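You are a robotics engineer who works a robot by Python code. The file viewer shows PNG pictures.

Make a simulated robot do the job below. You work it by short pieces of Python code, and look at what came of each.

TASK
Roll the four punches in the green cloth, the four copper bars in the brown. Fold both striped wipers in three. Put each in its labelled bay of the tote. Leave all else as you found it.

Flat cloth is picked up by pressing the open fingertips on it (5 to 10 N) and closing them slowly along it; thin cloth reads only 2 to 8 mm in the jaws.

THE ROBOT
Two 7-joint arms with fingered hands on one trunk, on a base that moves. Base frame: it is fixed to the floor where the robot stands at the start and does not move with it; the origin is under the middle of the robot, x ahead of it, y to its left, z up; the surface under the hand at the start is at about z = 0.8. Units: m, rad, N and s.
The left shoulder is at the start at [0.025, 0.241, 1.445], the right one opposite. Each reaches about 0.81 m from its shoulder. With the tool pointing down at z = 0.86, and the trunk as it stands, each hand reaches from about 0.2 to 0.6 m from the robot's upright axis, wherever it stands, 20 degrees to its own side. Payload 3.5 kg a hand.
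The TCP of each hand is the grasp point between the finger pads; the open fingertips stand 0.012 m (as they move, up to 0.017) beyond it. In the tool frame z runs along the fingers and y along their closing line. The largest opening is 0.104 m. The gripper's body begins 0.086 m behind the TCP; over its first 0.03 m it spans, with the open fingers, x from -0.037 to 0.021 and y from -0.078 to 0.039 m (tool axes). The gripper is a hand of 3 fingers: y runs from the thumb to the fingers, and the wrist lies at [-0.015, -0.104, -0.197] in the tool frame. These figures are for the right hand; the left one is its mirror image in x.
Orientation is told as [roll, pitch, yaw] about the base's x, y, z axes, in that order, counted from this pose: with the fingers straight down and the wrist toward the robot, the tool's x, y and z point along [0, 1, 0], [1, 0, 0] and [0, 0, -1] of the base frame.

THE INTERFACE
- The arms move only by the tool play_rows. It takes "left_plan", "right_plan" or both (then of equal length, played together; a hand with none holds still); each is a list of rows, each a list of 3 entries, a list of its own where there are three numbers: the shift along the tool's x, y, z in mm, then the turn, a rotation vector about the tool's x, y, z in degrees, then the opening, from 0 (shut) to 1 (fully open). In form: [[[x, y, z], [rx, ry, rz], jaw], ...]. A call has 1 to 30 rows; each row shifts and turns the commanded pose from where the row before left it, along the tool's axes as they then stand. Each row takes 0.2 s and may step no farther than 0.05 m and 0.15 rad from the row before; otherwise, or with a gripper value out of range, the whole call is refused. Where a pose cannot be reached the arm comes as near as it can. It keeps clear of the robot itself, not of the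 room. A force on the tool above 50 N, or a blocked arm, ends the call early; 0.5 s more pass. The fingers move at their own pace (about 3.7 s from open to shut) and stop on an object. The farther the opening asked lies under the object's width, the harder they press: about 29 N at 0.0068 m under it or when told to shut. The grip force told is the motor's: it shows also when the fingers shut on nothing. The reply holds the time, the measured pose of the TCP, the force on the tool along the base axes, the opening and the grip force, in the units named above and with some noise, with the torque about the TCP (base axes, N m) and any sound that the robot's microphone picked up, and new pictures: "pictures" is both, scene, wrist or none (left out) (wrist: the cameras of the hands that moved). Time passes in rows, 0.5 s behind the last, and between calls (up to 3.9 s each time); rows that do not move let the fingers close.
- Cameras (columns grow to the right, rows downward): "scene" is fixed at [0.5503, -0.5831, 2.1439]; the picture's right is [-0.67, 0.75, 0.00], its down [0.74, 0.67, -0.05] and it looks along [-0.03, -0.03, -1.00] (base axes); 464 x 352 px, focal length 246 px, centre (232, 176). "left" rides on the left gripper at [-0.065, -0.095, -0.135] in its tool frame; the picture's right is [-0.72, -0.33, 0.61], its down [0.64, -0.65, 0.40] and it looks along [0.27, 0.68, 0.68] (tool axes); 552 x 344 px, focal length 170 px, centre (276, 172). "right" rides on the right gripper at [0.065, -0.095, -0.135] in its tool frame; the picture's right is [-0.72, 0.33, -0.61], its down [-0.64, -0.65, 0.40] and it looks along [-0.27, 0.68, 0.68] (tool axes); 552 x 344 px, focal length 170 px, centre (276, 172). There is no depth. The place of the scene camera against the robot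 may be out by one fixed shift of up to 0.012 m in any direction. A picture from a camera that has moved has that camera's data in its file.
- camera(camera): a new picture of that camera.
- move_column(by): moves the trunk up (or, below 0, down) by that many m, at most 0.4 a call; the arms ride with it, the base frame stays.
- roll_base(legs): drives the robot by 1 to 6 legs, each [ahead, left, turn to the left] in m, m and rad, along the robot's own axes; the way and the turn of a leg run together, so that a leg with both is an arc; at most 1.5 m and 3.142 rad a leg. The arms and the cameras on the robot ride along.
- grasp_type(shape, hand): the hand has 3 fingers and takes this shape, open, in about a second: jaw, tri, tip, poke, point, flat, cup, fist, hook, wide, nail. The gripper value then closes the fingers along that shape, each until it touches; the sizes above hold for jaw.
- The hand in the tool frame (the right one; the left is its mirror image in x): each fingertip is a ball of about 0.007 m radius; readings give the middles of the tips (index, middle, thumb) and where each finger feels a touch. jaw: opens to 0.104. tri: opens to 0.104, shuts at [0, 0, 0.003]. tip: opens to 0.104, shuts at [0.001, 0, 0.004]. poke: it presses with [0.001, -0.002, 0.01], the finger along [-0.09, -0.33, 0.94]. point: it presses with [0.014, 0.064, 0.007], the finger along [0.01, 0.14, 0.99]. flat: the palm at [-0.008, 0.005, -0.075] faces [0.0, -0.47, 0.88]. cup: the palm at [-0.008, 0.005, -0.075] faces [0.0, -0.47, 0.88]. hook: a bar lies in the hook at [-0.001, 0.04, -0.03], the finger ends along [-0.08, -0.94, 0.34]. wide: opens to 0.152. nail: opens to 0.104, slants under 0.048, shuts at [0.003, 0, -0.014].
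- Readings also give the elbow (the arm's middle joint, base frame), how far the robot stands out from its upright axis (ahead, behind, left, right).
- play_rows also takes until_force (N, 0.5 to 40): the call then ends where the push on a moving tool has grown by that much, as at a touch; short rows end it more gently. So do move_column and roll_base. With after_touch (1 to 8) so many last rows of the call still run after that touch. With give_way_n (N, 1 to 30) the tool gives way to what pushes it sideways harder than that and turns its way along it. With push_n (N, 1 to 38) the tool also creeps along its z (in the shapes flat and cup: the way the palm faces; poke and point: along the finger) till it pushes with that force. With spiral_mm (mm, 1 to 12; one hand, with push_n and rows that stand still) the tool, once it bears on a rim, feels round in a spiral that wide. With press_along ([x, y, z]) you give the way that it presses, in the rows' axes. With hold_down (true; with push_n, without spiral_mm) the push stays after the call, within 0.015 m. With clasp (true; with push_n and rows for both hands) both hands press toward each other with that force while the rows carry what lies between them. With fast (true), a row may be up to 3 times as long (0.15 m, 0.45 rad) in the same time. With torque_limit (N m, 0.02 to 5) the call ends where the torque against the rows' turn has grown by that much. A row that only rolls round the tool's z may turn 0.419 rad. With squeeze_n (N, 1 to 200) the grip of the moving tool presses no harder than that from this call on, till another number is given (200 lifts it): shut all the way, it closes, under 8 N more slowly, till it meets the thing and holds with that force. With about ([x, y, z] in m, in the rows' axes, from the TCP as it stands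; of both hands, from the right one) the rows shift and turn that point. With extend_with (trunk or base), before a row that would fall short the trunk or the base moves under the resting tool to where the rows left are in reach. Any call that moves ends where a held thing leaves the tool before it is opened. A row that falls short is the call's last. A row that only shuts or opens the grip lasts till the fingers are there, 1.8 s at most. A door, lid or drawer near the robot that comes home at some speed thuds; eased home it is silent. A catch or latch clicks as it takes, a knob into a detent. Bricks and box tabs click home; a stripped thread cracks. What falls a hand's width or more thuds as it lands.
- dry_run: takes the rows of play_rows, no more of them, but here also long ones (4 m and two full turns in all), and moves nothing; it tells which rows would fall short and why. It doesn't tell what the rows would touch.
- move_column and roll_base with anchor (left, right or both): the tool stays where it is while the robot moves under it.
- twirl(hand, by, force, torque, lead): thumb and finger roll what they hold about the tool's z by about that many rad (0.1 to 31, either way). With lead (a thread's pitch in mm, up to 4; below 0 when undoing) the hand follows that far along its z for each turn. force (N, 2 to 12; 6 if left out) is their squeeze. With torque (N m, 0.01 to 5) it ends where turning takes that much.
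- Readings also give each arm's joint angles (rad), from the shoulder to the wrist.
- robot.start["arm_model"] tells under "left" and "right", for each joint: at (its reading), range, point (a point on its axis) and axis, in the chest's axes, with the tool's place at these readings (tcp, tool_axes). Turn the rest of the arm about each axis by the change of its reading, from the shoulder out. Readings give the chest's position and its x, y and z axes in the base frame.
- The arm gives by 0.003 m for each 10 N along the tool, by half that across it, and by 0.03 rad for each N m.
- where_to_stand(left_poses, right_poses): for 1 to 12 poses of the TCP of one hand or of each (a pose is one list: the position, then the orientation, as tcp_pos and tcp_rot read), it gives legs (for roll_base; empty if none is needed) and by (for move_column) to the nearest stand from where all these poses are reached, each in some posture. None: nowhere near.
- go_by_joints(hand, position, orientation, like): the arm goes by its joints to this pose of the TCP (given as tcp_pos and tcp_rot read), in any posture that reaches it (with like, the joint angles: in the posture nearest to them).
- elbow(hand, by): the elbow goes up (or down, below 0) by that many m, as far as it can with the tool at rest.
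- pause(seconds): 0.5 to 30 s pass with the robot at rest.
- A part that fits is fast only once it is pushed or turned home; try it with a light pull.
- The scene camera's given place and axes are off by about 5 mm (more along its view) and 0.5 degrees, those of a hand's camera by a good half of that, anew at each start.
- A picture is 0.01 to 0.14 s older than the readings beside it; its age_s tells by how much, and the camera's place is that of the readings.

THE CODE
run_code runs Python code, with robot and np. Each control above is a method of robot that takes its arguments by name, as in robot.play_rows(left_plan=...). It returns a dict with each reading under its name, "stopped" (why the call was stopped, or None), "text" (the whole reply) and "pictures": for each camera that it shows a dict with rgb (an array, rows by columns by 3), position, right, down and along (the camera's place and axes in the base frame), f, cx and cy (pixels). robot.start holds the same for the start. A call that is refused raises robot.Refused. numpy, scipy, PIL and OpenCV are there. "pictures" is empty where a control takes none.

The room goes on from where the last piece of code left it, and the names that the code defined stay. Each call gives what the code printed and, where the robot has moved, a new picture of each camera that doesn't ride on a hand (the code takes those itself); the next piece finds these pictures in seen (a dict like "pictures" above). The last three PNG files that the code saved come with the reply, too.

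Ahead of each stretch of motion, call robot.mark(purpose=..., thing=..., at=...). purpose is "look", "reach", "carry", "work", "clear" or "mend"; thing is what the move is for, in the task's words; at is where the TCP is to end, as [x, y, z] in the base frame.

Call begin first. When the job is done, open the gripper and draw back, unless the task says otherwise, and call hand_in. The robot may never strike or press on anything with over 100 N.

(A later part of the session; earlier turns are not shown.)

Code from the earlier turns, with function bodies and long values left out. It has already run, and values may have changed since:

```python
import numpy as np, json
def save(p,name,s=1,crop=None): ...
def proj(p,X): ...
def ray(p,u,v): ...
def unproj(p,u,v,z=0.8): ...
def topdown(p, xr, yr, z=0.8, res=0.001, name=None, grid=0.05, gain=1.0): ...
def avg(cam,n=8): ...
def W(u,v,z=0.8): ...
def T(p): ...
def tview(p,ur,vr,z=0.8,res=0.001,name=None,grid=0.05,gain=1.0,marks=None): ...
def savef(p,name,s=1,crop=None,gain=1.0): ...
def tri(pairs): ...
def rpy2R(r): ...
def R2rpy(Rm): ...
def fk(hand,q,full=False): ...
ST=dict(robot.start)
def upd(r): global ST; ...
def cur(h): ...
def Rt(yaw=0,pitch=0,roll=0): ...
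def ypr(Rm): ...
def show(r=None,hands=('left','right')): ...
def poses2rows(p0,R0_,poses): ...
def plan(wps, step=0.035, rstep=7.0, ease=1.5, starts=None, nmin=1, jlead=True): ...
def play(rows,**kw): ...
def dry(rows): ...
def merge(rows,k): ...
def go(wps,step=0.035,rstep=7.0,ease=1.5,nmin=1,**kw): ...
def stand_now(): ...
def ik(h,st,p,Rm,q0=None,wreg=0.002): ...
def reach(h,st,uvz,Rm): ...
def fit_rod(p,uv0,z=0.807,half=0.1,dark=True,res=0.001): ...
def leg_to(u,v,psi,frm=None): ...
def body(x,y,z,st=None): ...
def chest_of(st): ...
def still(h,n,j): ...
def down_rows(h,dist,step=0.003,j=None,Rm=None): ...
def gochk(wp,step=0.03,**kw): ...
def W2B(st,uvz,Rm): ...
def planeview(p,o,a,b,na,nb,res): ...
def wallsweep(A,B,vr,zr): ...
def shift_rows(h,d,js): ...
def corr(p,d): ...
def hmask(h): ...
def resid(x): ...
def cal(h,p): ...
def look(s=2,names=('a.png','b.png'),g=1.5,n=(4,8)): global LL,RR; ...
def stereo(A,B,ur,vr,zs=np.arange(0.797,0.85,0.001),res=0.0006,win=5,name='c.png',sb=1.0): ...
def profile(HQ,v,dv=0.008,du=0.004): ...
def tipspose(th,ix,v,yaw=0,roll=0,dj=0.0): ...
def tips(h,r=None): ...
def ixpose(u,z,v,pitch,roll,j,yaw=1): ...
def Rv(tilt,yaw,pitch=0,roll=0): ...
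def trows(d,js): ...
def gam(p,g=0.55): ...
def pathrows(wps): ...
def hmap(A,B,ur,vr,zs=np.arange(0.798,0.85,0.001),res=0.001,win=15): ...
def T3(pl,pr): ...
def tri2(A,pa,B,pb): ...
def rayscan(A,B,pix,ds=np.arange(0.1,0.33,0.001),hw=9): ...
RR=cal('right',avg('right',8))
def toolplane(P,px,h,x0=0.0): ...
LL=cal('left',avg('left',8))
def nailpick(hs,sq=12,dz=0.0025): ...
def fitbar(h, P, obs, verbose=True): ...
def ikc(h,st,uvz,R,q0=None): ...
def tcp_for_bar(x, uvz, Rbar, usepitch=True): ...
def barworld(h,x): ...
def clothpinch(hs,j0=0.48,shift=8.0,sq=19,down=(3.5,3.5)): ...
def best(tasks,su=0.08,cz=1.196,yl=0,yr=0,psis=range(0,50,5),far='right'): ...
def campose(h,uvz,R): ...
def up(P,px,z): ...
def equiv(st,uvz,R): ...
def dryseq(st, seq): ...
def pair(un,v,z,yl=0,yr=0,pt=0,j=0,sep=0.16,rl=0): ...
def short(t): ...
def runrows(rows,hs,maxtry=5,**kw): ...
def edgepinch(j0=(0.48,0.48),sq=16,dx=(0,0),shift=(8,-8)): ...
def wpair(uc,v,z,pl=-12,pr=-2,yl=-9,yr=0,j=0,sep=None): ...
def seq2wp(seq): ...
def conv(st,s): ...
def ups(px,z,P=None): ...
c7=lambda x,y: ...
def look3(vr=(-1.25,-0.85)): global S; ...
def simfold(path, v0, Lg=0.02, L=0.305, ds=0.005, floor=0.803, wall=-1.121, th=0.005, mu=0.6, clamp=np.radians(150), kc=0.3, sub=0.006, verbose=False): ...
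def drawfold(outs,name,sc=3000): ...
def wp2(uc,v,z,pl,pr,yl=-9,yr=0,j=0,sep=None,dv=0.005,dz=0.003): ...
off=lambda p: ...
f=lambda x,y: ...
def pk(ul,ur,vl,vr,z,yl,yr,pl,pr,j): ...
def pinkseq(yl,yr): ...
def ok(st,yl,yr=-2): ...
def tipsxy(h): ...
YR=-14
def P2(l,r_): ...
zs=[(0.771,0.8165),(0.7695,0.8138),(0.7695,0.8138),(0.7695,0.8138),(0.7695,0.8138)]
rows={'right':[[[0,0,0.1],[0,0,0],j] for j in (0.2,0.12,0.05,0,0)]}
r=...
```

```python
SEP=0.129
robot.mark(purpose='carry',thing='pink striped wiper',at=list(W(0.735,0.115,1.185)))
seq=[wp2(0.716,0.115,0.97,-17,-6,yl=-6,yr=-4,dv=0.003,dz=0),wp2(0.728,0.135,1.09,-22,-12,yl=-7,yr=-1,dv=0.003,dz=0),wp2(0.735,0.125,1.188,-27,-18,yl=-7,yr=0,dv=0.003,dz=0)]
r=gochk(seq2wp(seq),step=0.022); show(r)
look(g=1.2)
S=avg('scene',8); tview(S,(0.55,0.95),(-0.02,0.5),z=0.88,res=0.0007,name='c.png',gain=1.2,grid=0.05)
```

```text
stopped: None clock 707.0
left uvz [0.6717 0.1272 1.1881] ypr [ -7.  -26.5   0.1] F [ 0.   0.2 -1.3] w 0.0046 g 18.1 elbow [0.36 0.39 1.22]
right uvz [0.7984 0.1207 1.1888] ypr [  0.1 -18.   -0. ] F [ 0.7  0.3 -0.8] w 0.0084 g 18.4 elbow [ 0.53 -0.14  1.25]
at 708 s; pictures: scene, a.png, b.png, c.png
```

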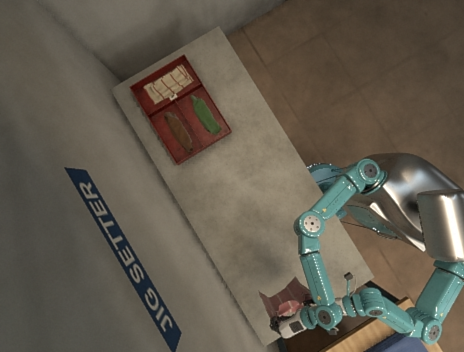

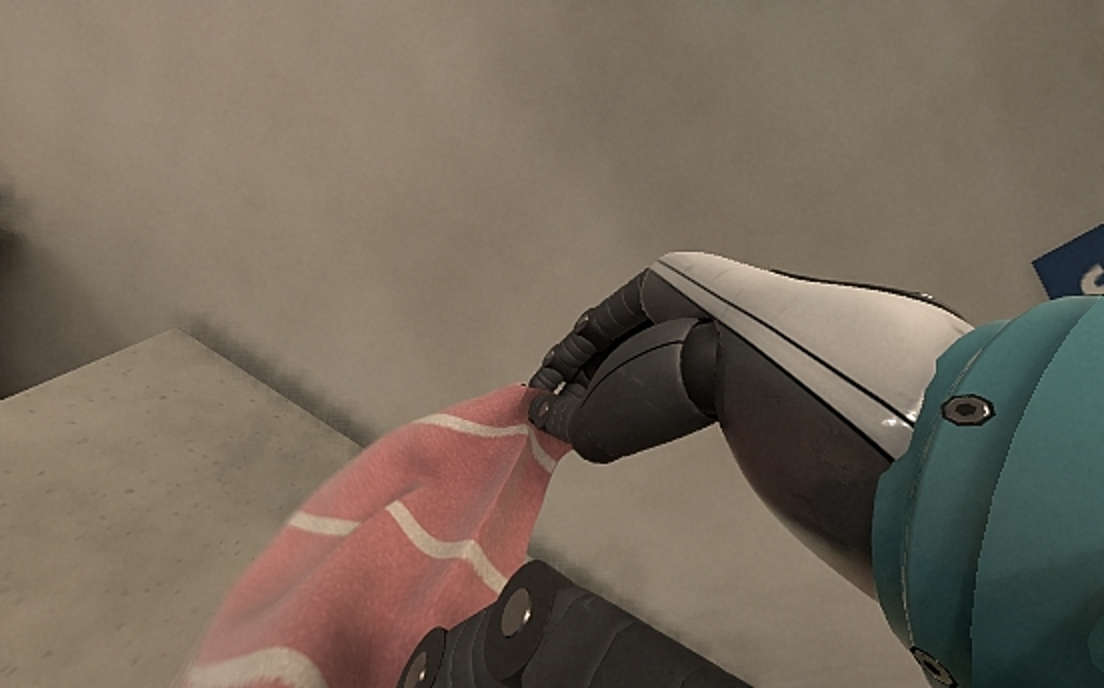

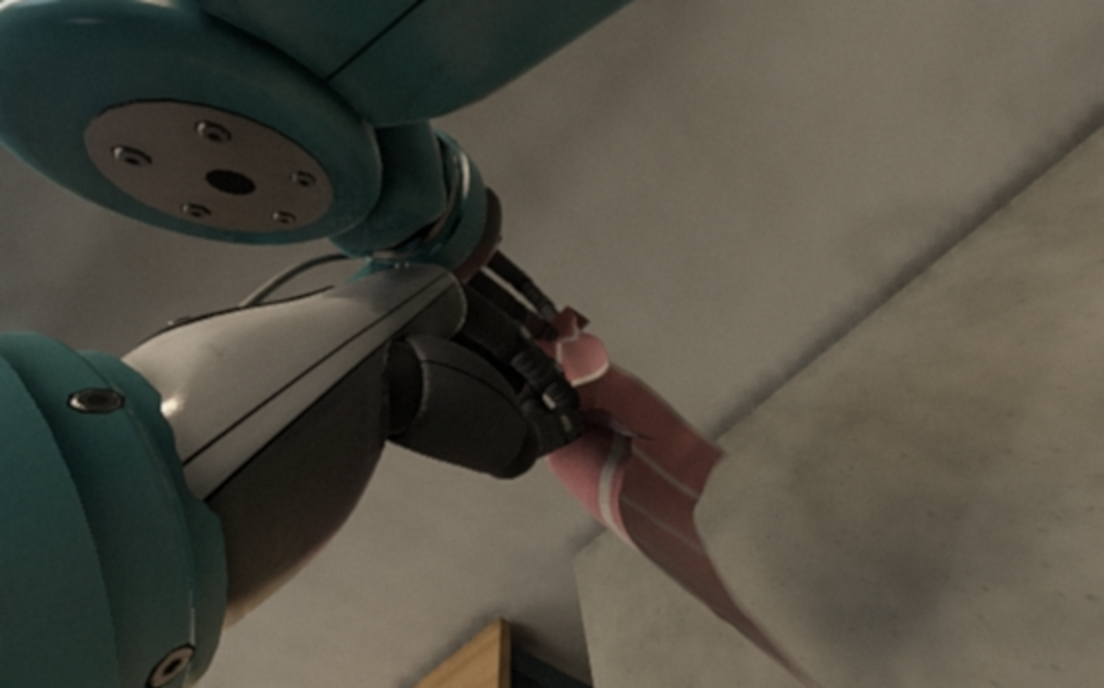

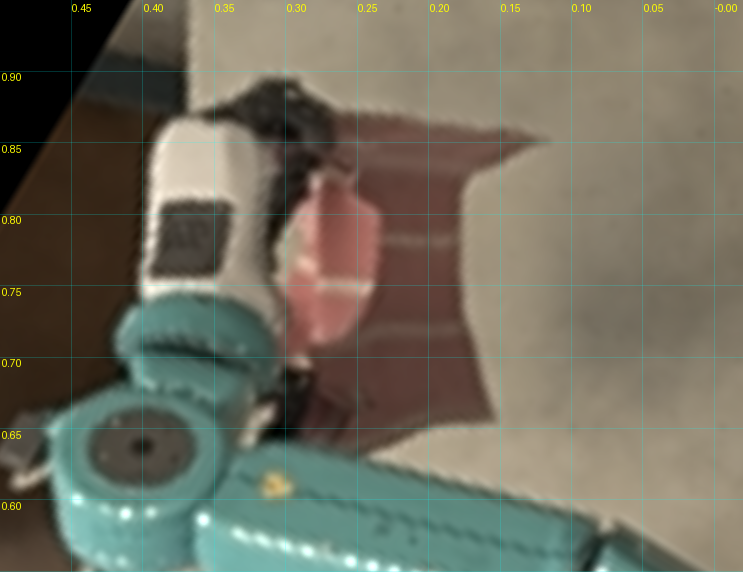

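```python
def spx(u,v,z):
    uv,_=proj(S,np.array(W(u,v,z))[None]); return uv[0]*2
for nm,pl_,sv in [('far corner',(725,455),(0.851,0.113)),('stripe4',(697,497),(0.835,0.160)),('stripe3',(703,553),(0.782,0.177)),('stripe2',(737,607),(0.72,0.172))]:
    print(nm,tri2(LL,pl_,S,spx(sv[0],sv[1],0.88)))
savef(LL,'a.png',6,(260,140,420,344),2.2)
```

```text
far corner (array([0.5731, 0.1871, 1.8183]), 0.1495)
stripe4 (array([0.5776, 0.1405, 1.8556]), 0.1383)
stripe3 (array([0.579 , 0.1034, 1.8809]), 0.102)
stripe2 (array([0.5778, 0.0883, 1.8898]), 0.0606)
at 708 s; pictures: a.png
```

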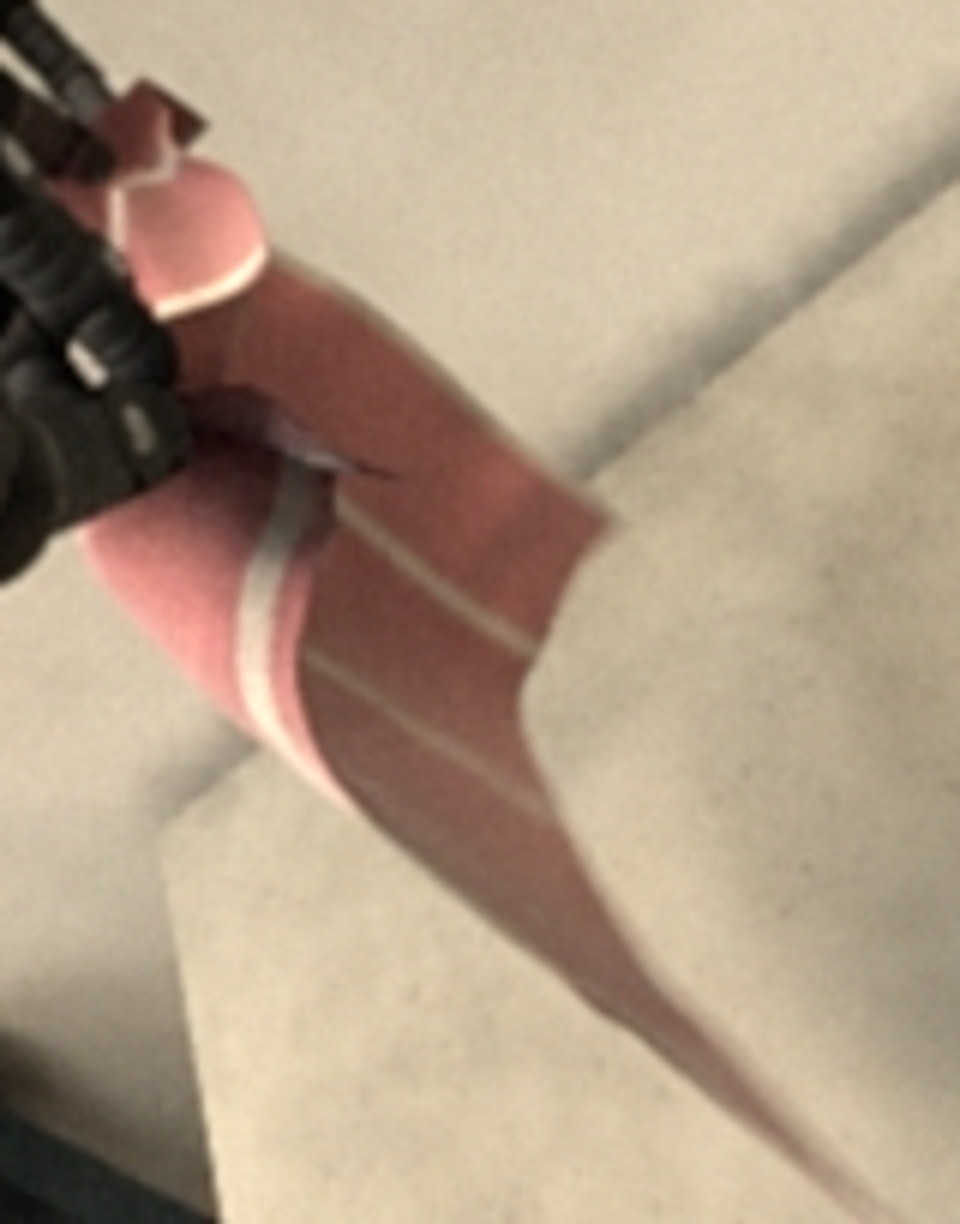

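```python
def spx(u,v,z):
    uv,_=proj(S,np.array(W(u,v,z))[None]); return uv[0]
for nm,pl_,sv in [('far corner',(725,455),(0.851,0.113)),('stripe4',(697,497),(0.833,0.163)),('stripe3',(703,551),(0.782,0.177)),('stripe2',(737,604),(0.72,0.172))]:
    print(nm,tri2(LL,np.array(pl_)/2,S,spx(sv[0],sv[1],0.88)),[np.round(up(LL,pl_,z),3) for z in (0.88,0.89)])
```

```text
far corner (array([0.8442, 0.093 , 0.9171]), 0.0102) [array([0.874, 0.09 , 0.88 ]), array([0.865, 0.089, 0.89 ])]
stripe4 (array([0.8292, 0.1484, 0.9077]), 0.0046) [array([0.851, 0.151, 0.88 ]), array([0.843, 0.149, 0.89 ])]
stripe3 (array([0.7819, 0.1736, 0.894 ]), 0.0056) [array([0.793, 0.18 , 0.88 ]), array([0.786, 0.177, 0.89 ])]
stripe2 (array([0.7211, 0.1679, 0.8996]), 0.009) [array([0.734, 0.177, 0.88 ]), array([0.729, 0.175, 0.89 ])]
at 708 s; pictures: none, as the robot has not moved
```

```python
stB=(0.052,-1.05,17.0,1.198)
robot.mark(purpose='carry',thing='pink striped wiper',at=list(W(0.697,-0.97,1.188)))
r=upd(robot.roll_base(legs=[leg_to(*stB[:3])])); print(r['stopped'],'cut short' in r['text'],np.round(stand_now(),3)); show(r)
look3()
```

```text
None False [ 0.049 -1.044 17.272  1.197]
stopped: None clock 714.0
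left uvz [ 0.6271 -0.9569  1.1881] ypr [ -8.2 -26.5  -0. ] F [ 0.4 -0.1 -1.2] w 0.0046 g 17.9 elbow [ 0.32 -0.69  1.22]
right uvz [ 0.7535 -0.9658  1.1884] ypr [ -1.2 -18.    0. ] F [ 1.3  0.7 -0.3] w 0.0065 g 18.0 elbow [ 0.48 -1.22  1.25]
at 715 s; pictures: scene, a.png, b.png, c.png
```

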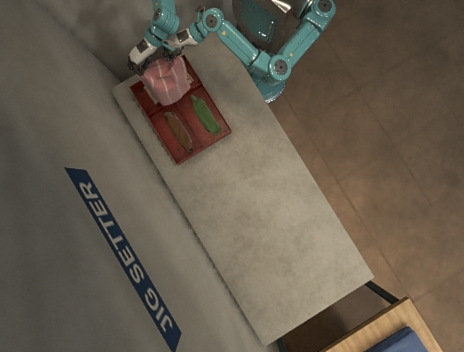

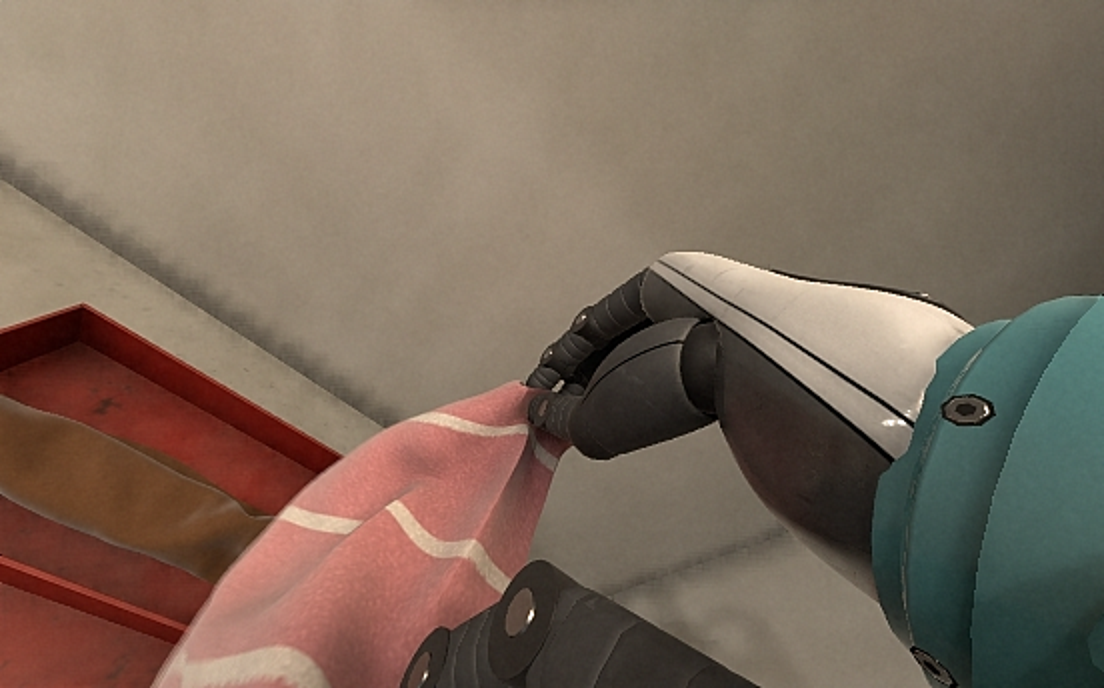

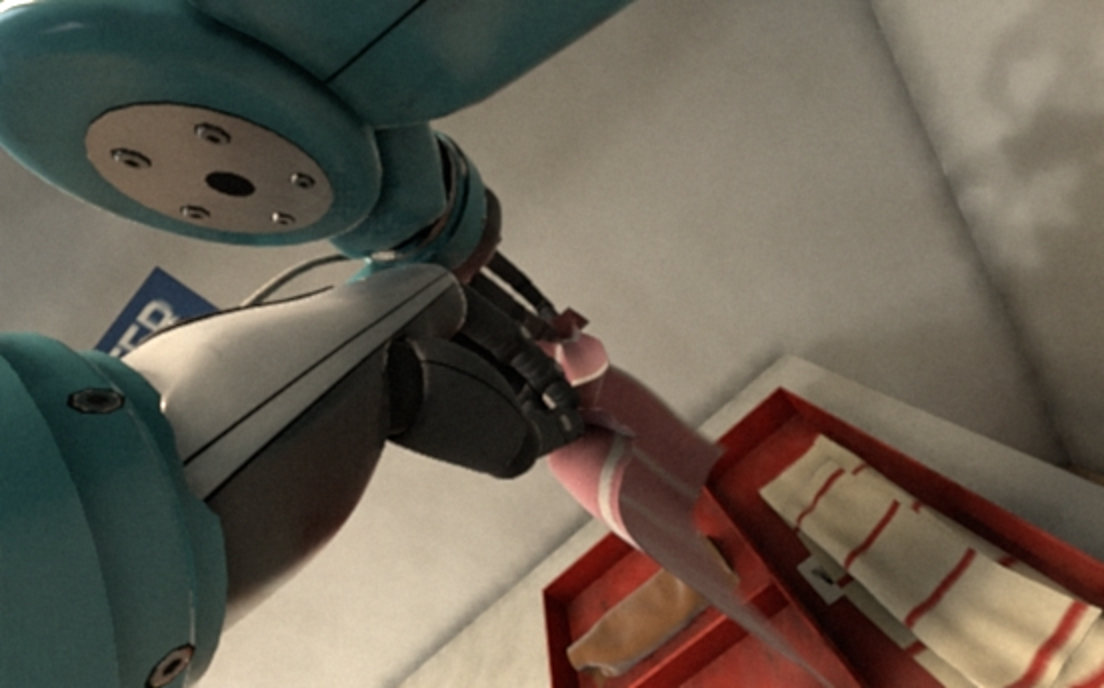

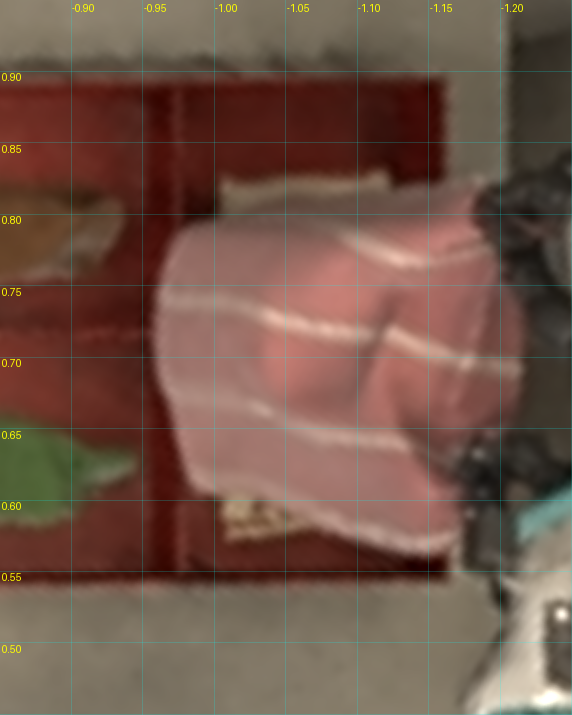

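```python
SEP=0.135
robot.mark(purpose='carry',thing='pink striped wiper',at=list(W(0.697,-0.985,1.168)))
r=gochk(seq2wp([wp2(0.697,-0.985,1.168,-23,-15,yl=-8,yr=8,dv=0.0,dz=-0.006)]),step=0.008,rstep=2.5,nmin=5); show(r)
look3()
```

```text
stopped: None clock 716.9
left uvz [ 0.6294 -0.9857  1.1747] ypr [ -8.2 -23.1   0. ] F [ 0.2  1.2 -0.5] w 0.0046 g 17.8 elbow [ 0.33 -0.71  1.22]
right uvz [ 0.765  -0.9854  1.1624] ypr [  7.9 -15.4   0.2] F [ 0.7  0.2 -0.3] w 0.0062 g 17.8 elbow [ 0.48 -1.25  1.24]
at 718 s; pictures: scene, a.png, b.png, c.png
```

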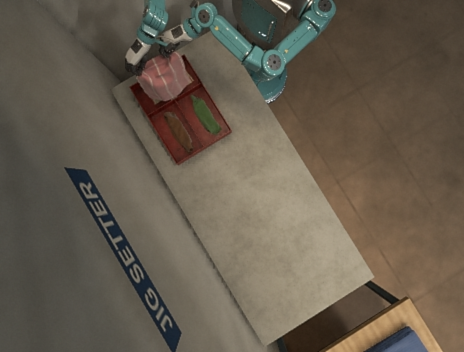

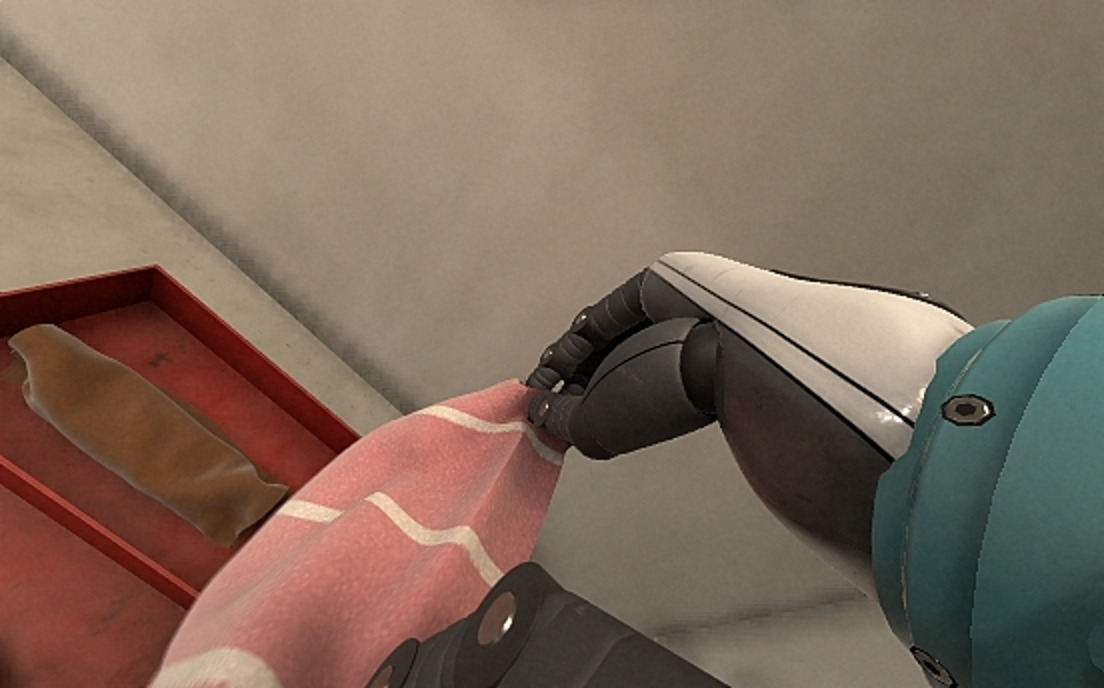

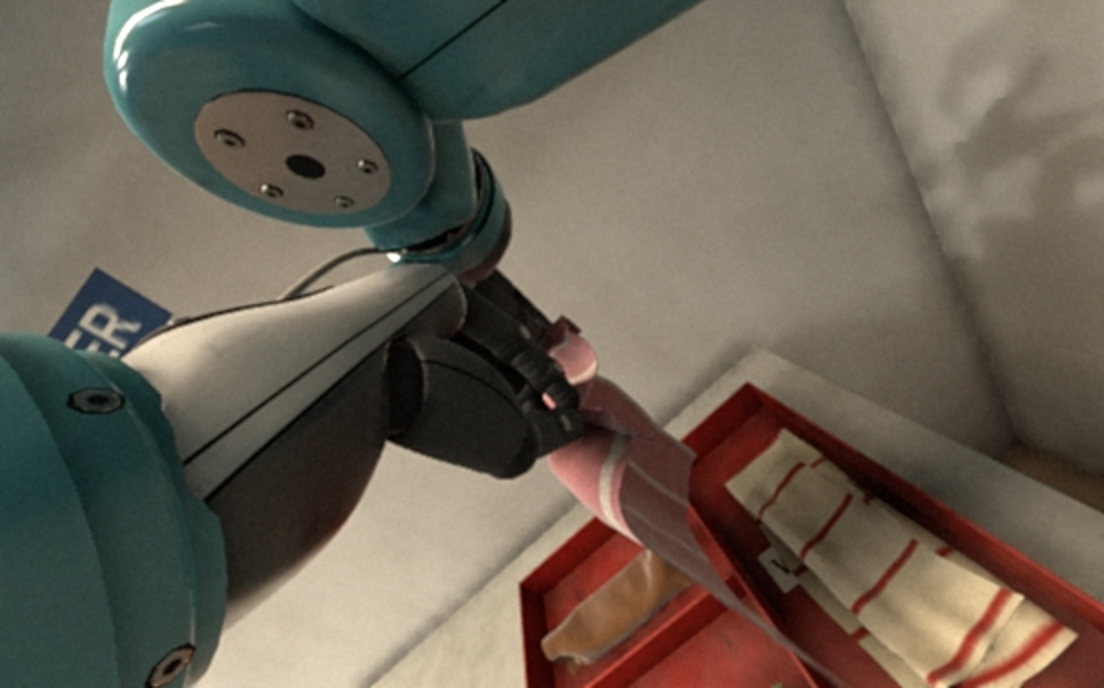

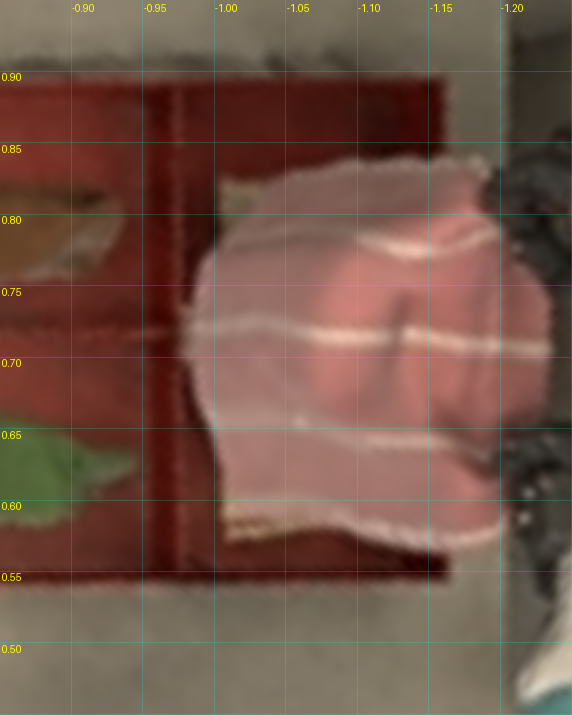

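```python
def wq(v,z,pl,pr,yl=-8,yr=7,dv=0.0,dz=-0.006,uc=0.697): return wp2(uc,v,z,pl,pr,yl=yl,yr=yr,dv=dv,dz=dz)
robot.mark(purpose='work',thing='pink striped wiper',at=list(W(0.697,-1.11,1.052)))
seq=[wq(-0.998,1.155,-23,-14),wq(-0.999,1.125,-22,-13),wq(-1.022,1.101,-21,-12),wq(-1.065,1.079,-20,-10,yl=-9),wq(-1.11,1.052,-19,-9,yl=-11,yr=6)]
r=gochk(seq2wp(seq),step=0.014); show(r)
look3()
```

```text
stopped: None clock 721.8
left uvz [ 0.6298 -1.1104  1.057 ] ypr [-11.  -18.9   0.2] F [-0.6  0.1 -0.7] w 0.0046 g 17.4 elbow [ 0.34 -0.82  1.2 ]
right uvz [ 0.7633 -1.1105  1.0461] ypr [ 6.2 -8.5  0. ] F [1.2 0.8 0. ] w 0.0062 g 17.8 elbow [ 0.47 -1.36  1.18]
at 722 s; pictures: scene, a.png, b.png, c.png
```

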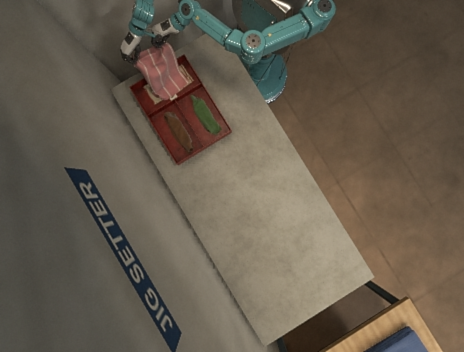

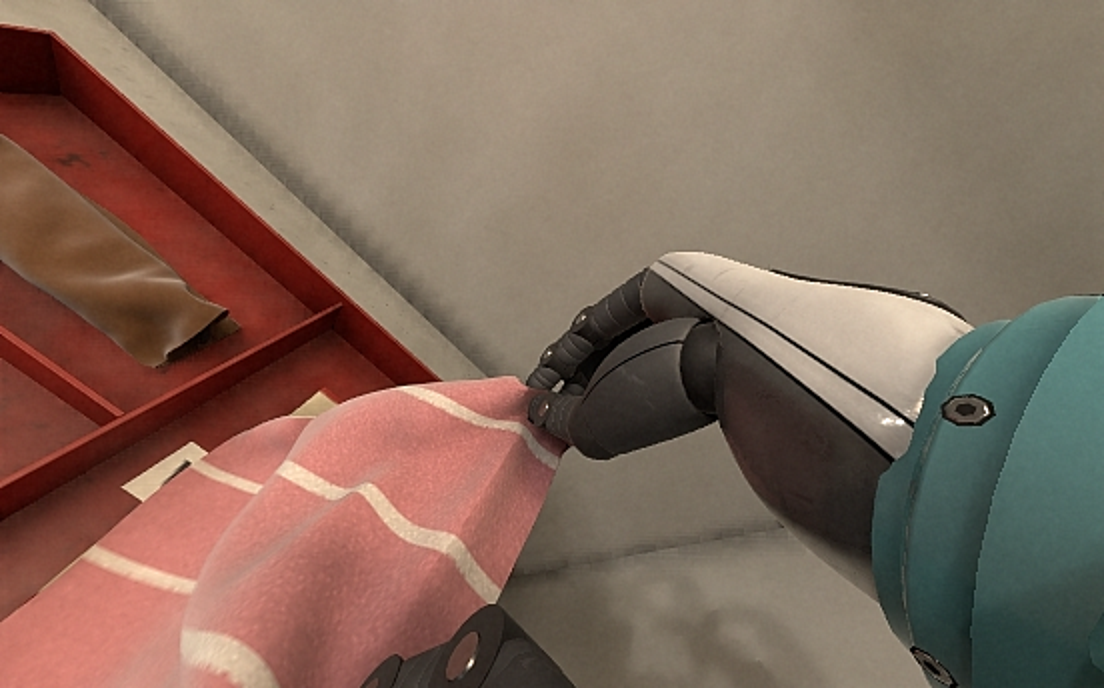

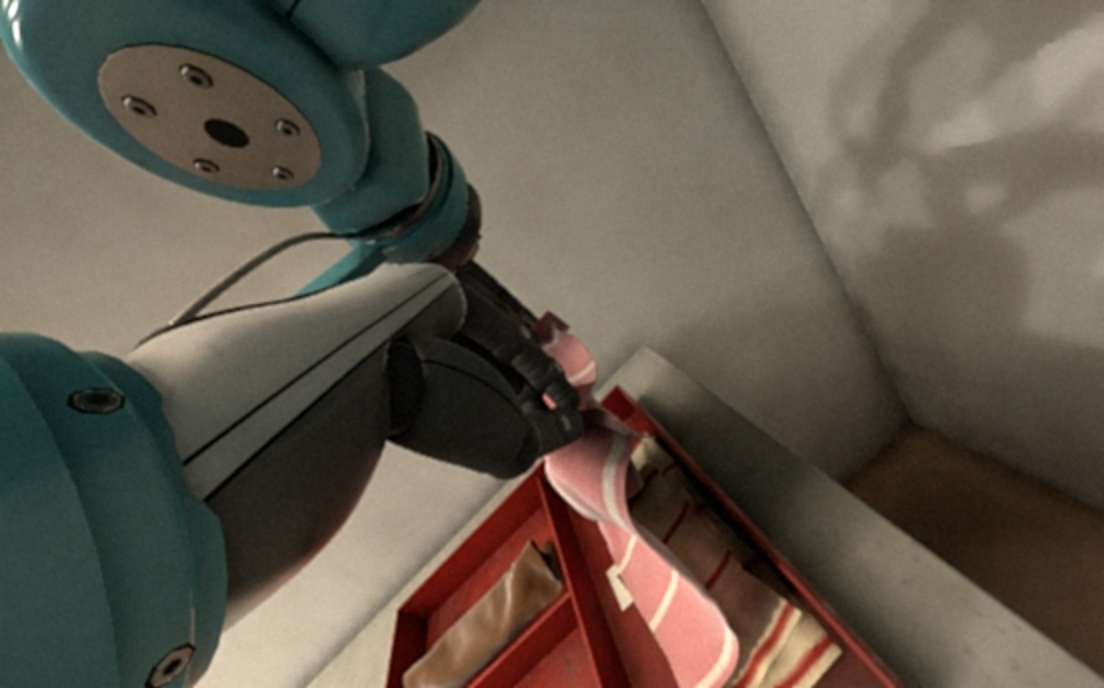

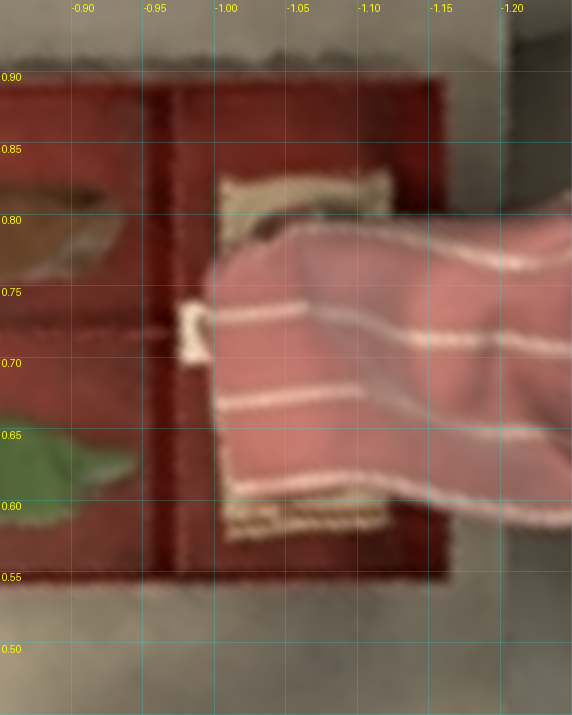

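```python
savef(LL,'a.png',7,(270,170,430,344),2.6)
tview(S,(0.55,0.90),(-1.28,-0.94),z=0.815,res=0.0004,name='b.png',gain=1.5)
savef(RR,'c.png',5,(20,160,260,344),1.5)
```

```text
at 722 s; pictures: a.png, b.png, c.png
```

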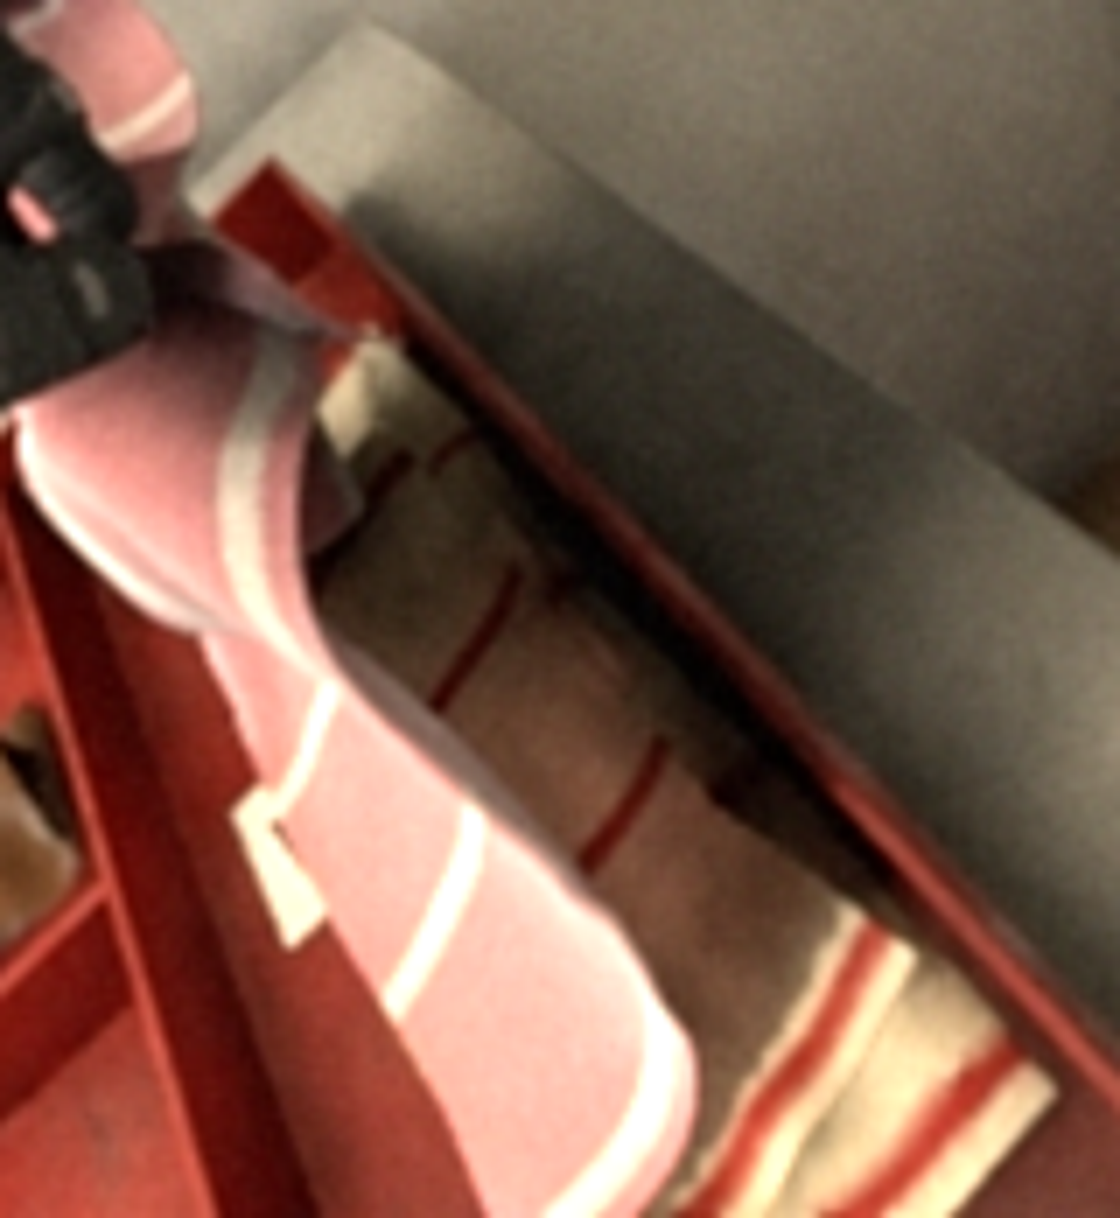

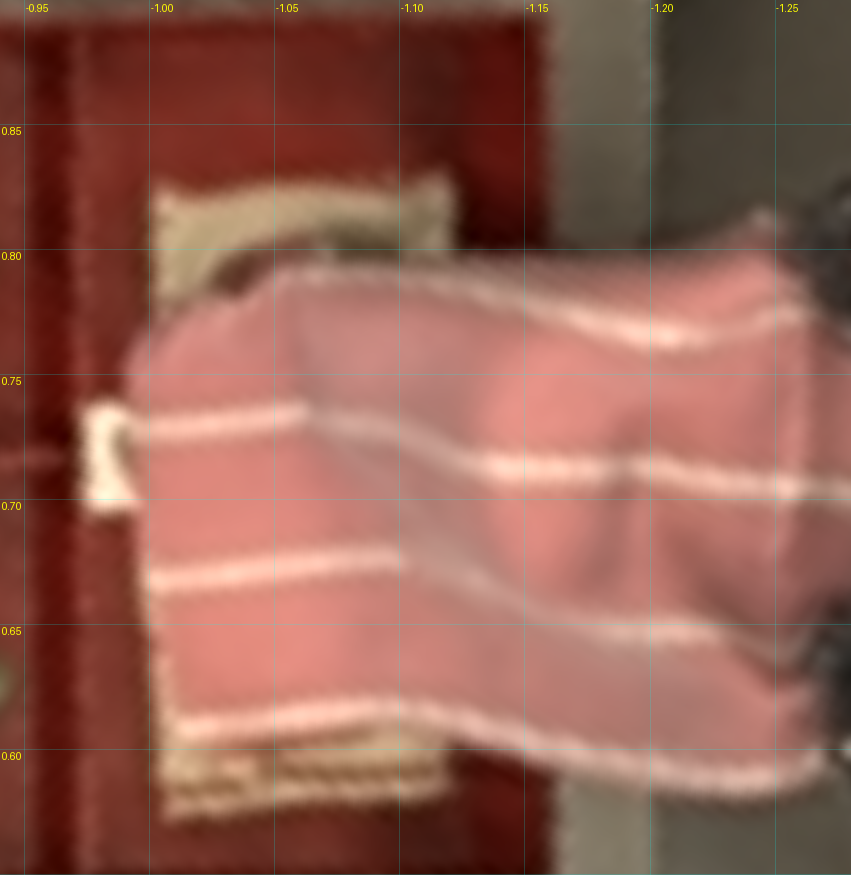

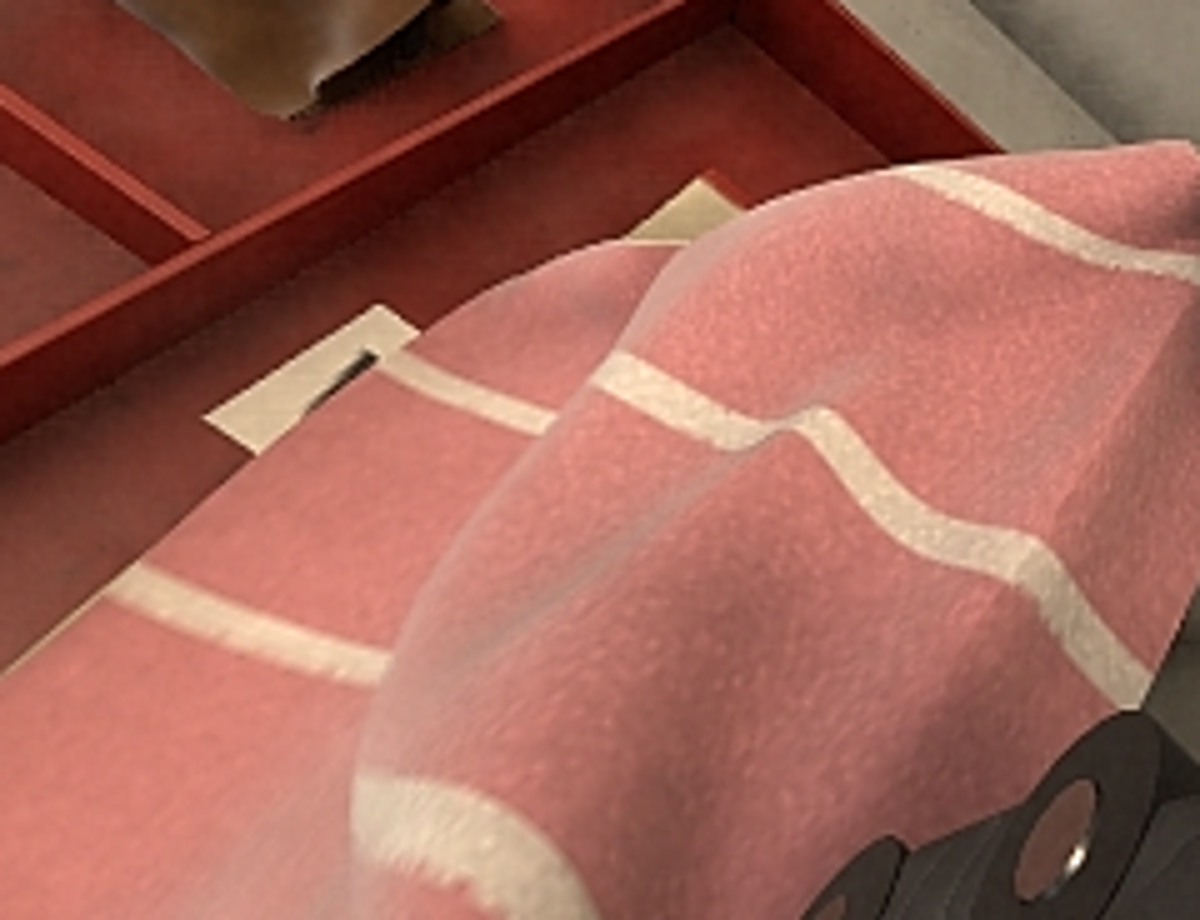

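```python
robot.mark(purpose='mend',thing='pink striped wiper',at=list(W(0.70,-0.975,1.132)))
seq=[wq(-1.06,1.10,-21,-12,yl=-9,yr=8,dv=-0.002,dz=-0.008),wq(-1.01,1.128,-24,-15,yl=-8,yr=10,dv=-0.005,dz=-0.010,uc=0.70),wq(-0.975,1.132,-25,-16,yl=-8,yr=10,dv=-0.006,dz=-0.011,uc=0.702)]
r=gochk(seq2wp(seq),step=0.016); show(r)
look3()
savef(LL,'a.png',6,(260,150,450,344),2.4)
```

```text
Traceback (most recent call last):
  File "code217", line 4, in <module>
    r=gochk(seq2wp(seq),step=0.016); show(r)
  File "code19", line 4, in gochk
    if not t.startswith('every'): raise RuntimeError(t)
                                  ^^^^^^^^^^^^^^^^^^^^^
RuntimeError: right hand would fall short: row 10, 11 (row 10: the arm would meet the other arm; short by 0.012 m and 0.0 rad; another posture of the arm reaches the last pose; with extend_with the robot looks for a place from which the rows are in reach)
left fingertips at the last pose, as now bent (base frame): [[0.324, -1.132, 1.144], [0.328, -1.116, 1.144], [0.315, -1.122, 1.141]]
right fingertips at the last pose, as now bent (base frame): [[0.462, -1.147, 1.121], [0.459, -1.165, 1.121], [0.45, -1.152, 1.12]]
at 722 s; pictures: scene
```

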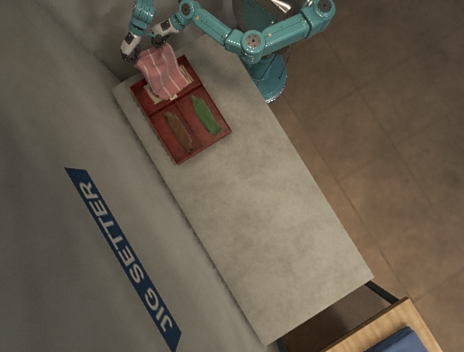

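```python
def tryseq(seq,step=0.016):
    rows,_=plan(seq2wp(seq),step=step); t=dry(rows)['text']
    return 'ok' if t.startswith('every') else t.split('left fingertips')[0][:130].replace('\n',' ')
SEP=0.133
for pl,pr,yl,yr in [(-30,-16,-8,10),(-34,-16,-8,10),(-34,-20,-8,10),(-30,-16,-14,14),(-38,-24,-14,14),(-30,-13,-8,10),(-40,-22,-8,10)]:
    seq=[wq(-1.06,1.10,(pl-19)/2,(pr-9)/2,yl=(yl-11)/2,yr=(yr+6)/2,dv=-0.002,dz=-0.008),wq(-1.01,1.128,pl+1,pr+1,yl=yl,yr=yr,dv=-0.005,dz=-0.010,uc=0.70),wq(-0.975,1.132,pl,pr,yl=yl,yr=yr,dv=-0.006,dz=-0.011,uc=0.702)]
    print(pl,pr,yl,yr,tryseq(seq))
```

```text
-30 -16 -8 10 ok
-34 -16 -8 10 ok
-34 -20 -8 10 right hand would fall short: row 8, 9 (row 8: the arm would meet the other arm; short by 0.006 m and 0.017 rad; another posture of
-30 -16 -14 14 ok
-38 -24 -14 14 right hand would fall short: row 10, 11 (row 10: the arm would meet the other arm; short by 0.01 m and 0.0 rad; another posture of
-30 -13 -8 10 ok
-40 -22 -8 10 right hand would fall short: row 9 (row 9: the arm would meet the other arm; short by 0.011 m and 0.017 rad; another posture of th
at 722 s; pictures: scene
```

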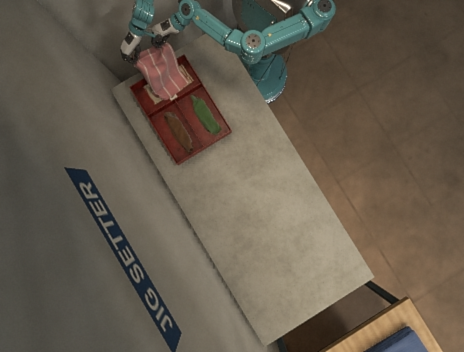

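```python
pl,pr,yl,yr=-30,-15,-9,11
seq=[wq(-1.06,1.10,(pl-19)/2,(pr-9)/2,yl=(yl-11)/2,yr=(yr+6)/2,dv=-0.002,dz=-0.008),wq(-1.01,1.128,pl+1,pr+1,yl=yl,yr=yr,dv=-0.005,dz=-0.010,uc=0.70),wq(-0.975,1.132,pl,pr,yl=yl,yr=yr,dv=-0.006,dz=-0.011,uc=0.702)]
robot.mark(purpose='mend',thing='pink striped wiper',at=list(W(0.70,-0.975,1.132)))
r=gochk(seq2wp(seq),step=0.016); show(r)
look3()
savef(LL,'a.png',6,(260,150,450,344),2.4)
```

```text
stopped: None clock 725.0
left uvz [ 0.6355 -0.9805  1.1427] ypr [ -9.  -29.8   0. ] F [-0.5 -0.5 -0.5] w 0.0046 g 18.0 elbow [ 0.32 -0.69  1.24]
right uvz [ 0.7681 -0.9692  1.1203] ypr [ 10.9 -15.1   0. ] F [ 0.9  0.3 -0.8] w 0.0062 g 17.8 elbow [ 0.49 -1.25  1.21]
at 727 s; pictures: scene, b.png, c.png, a.png
```

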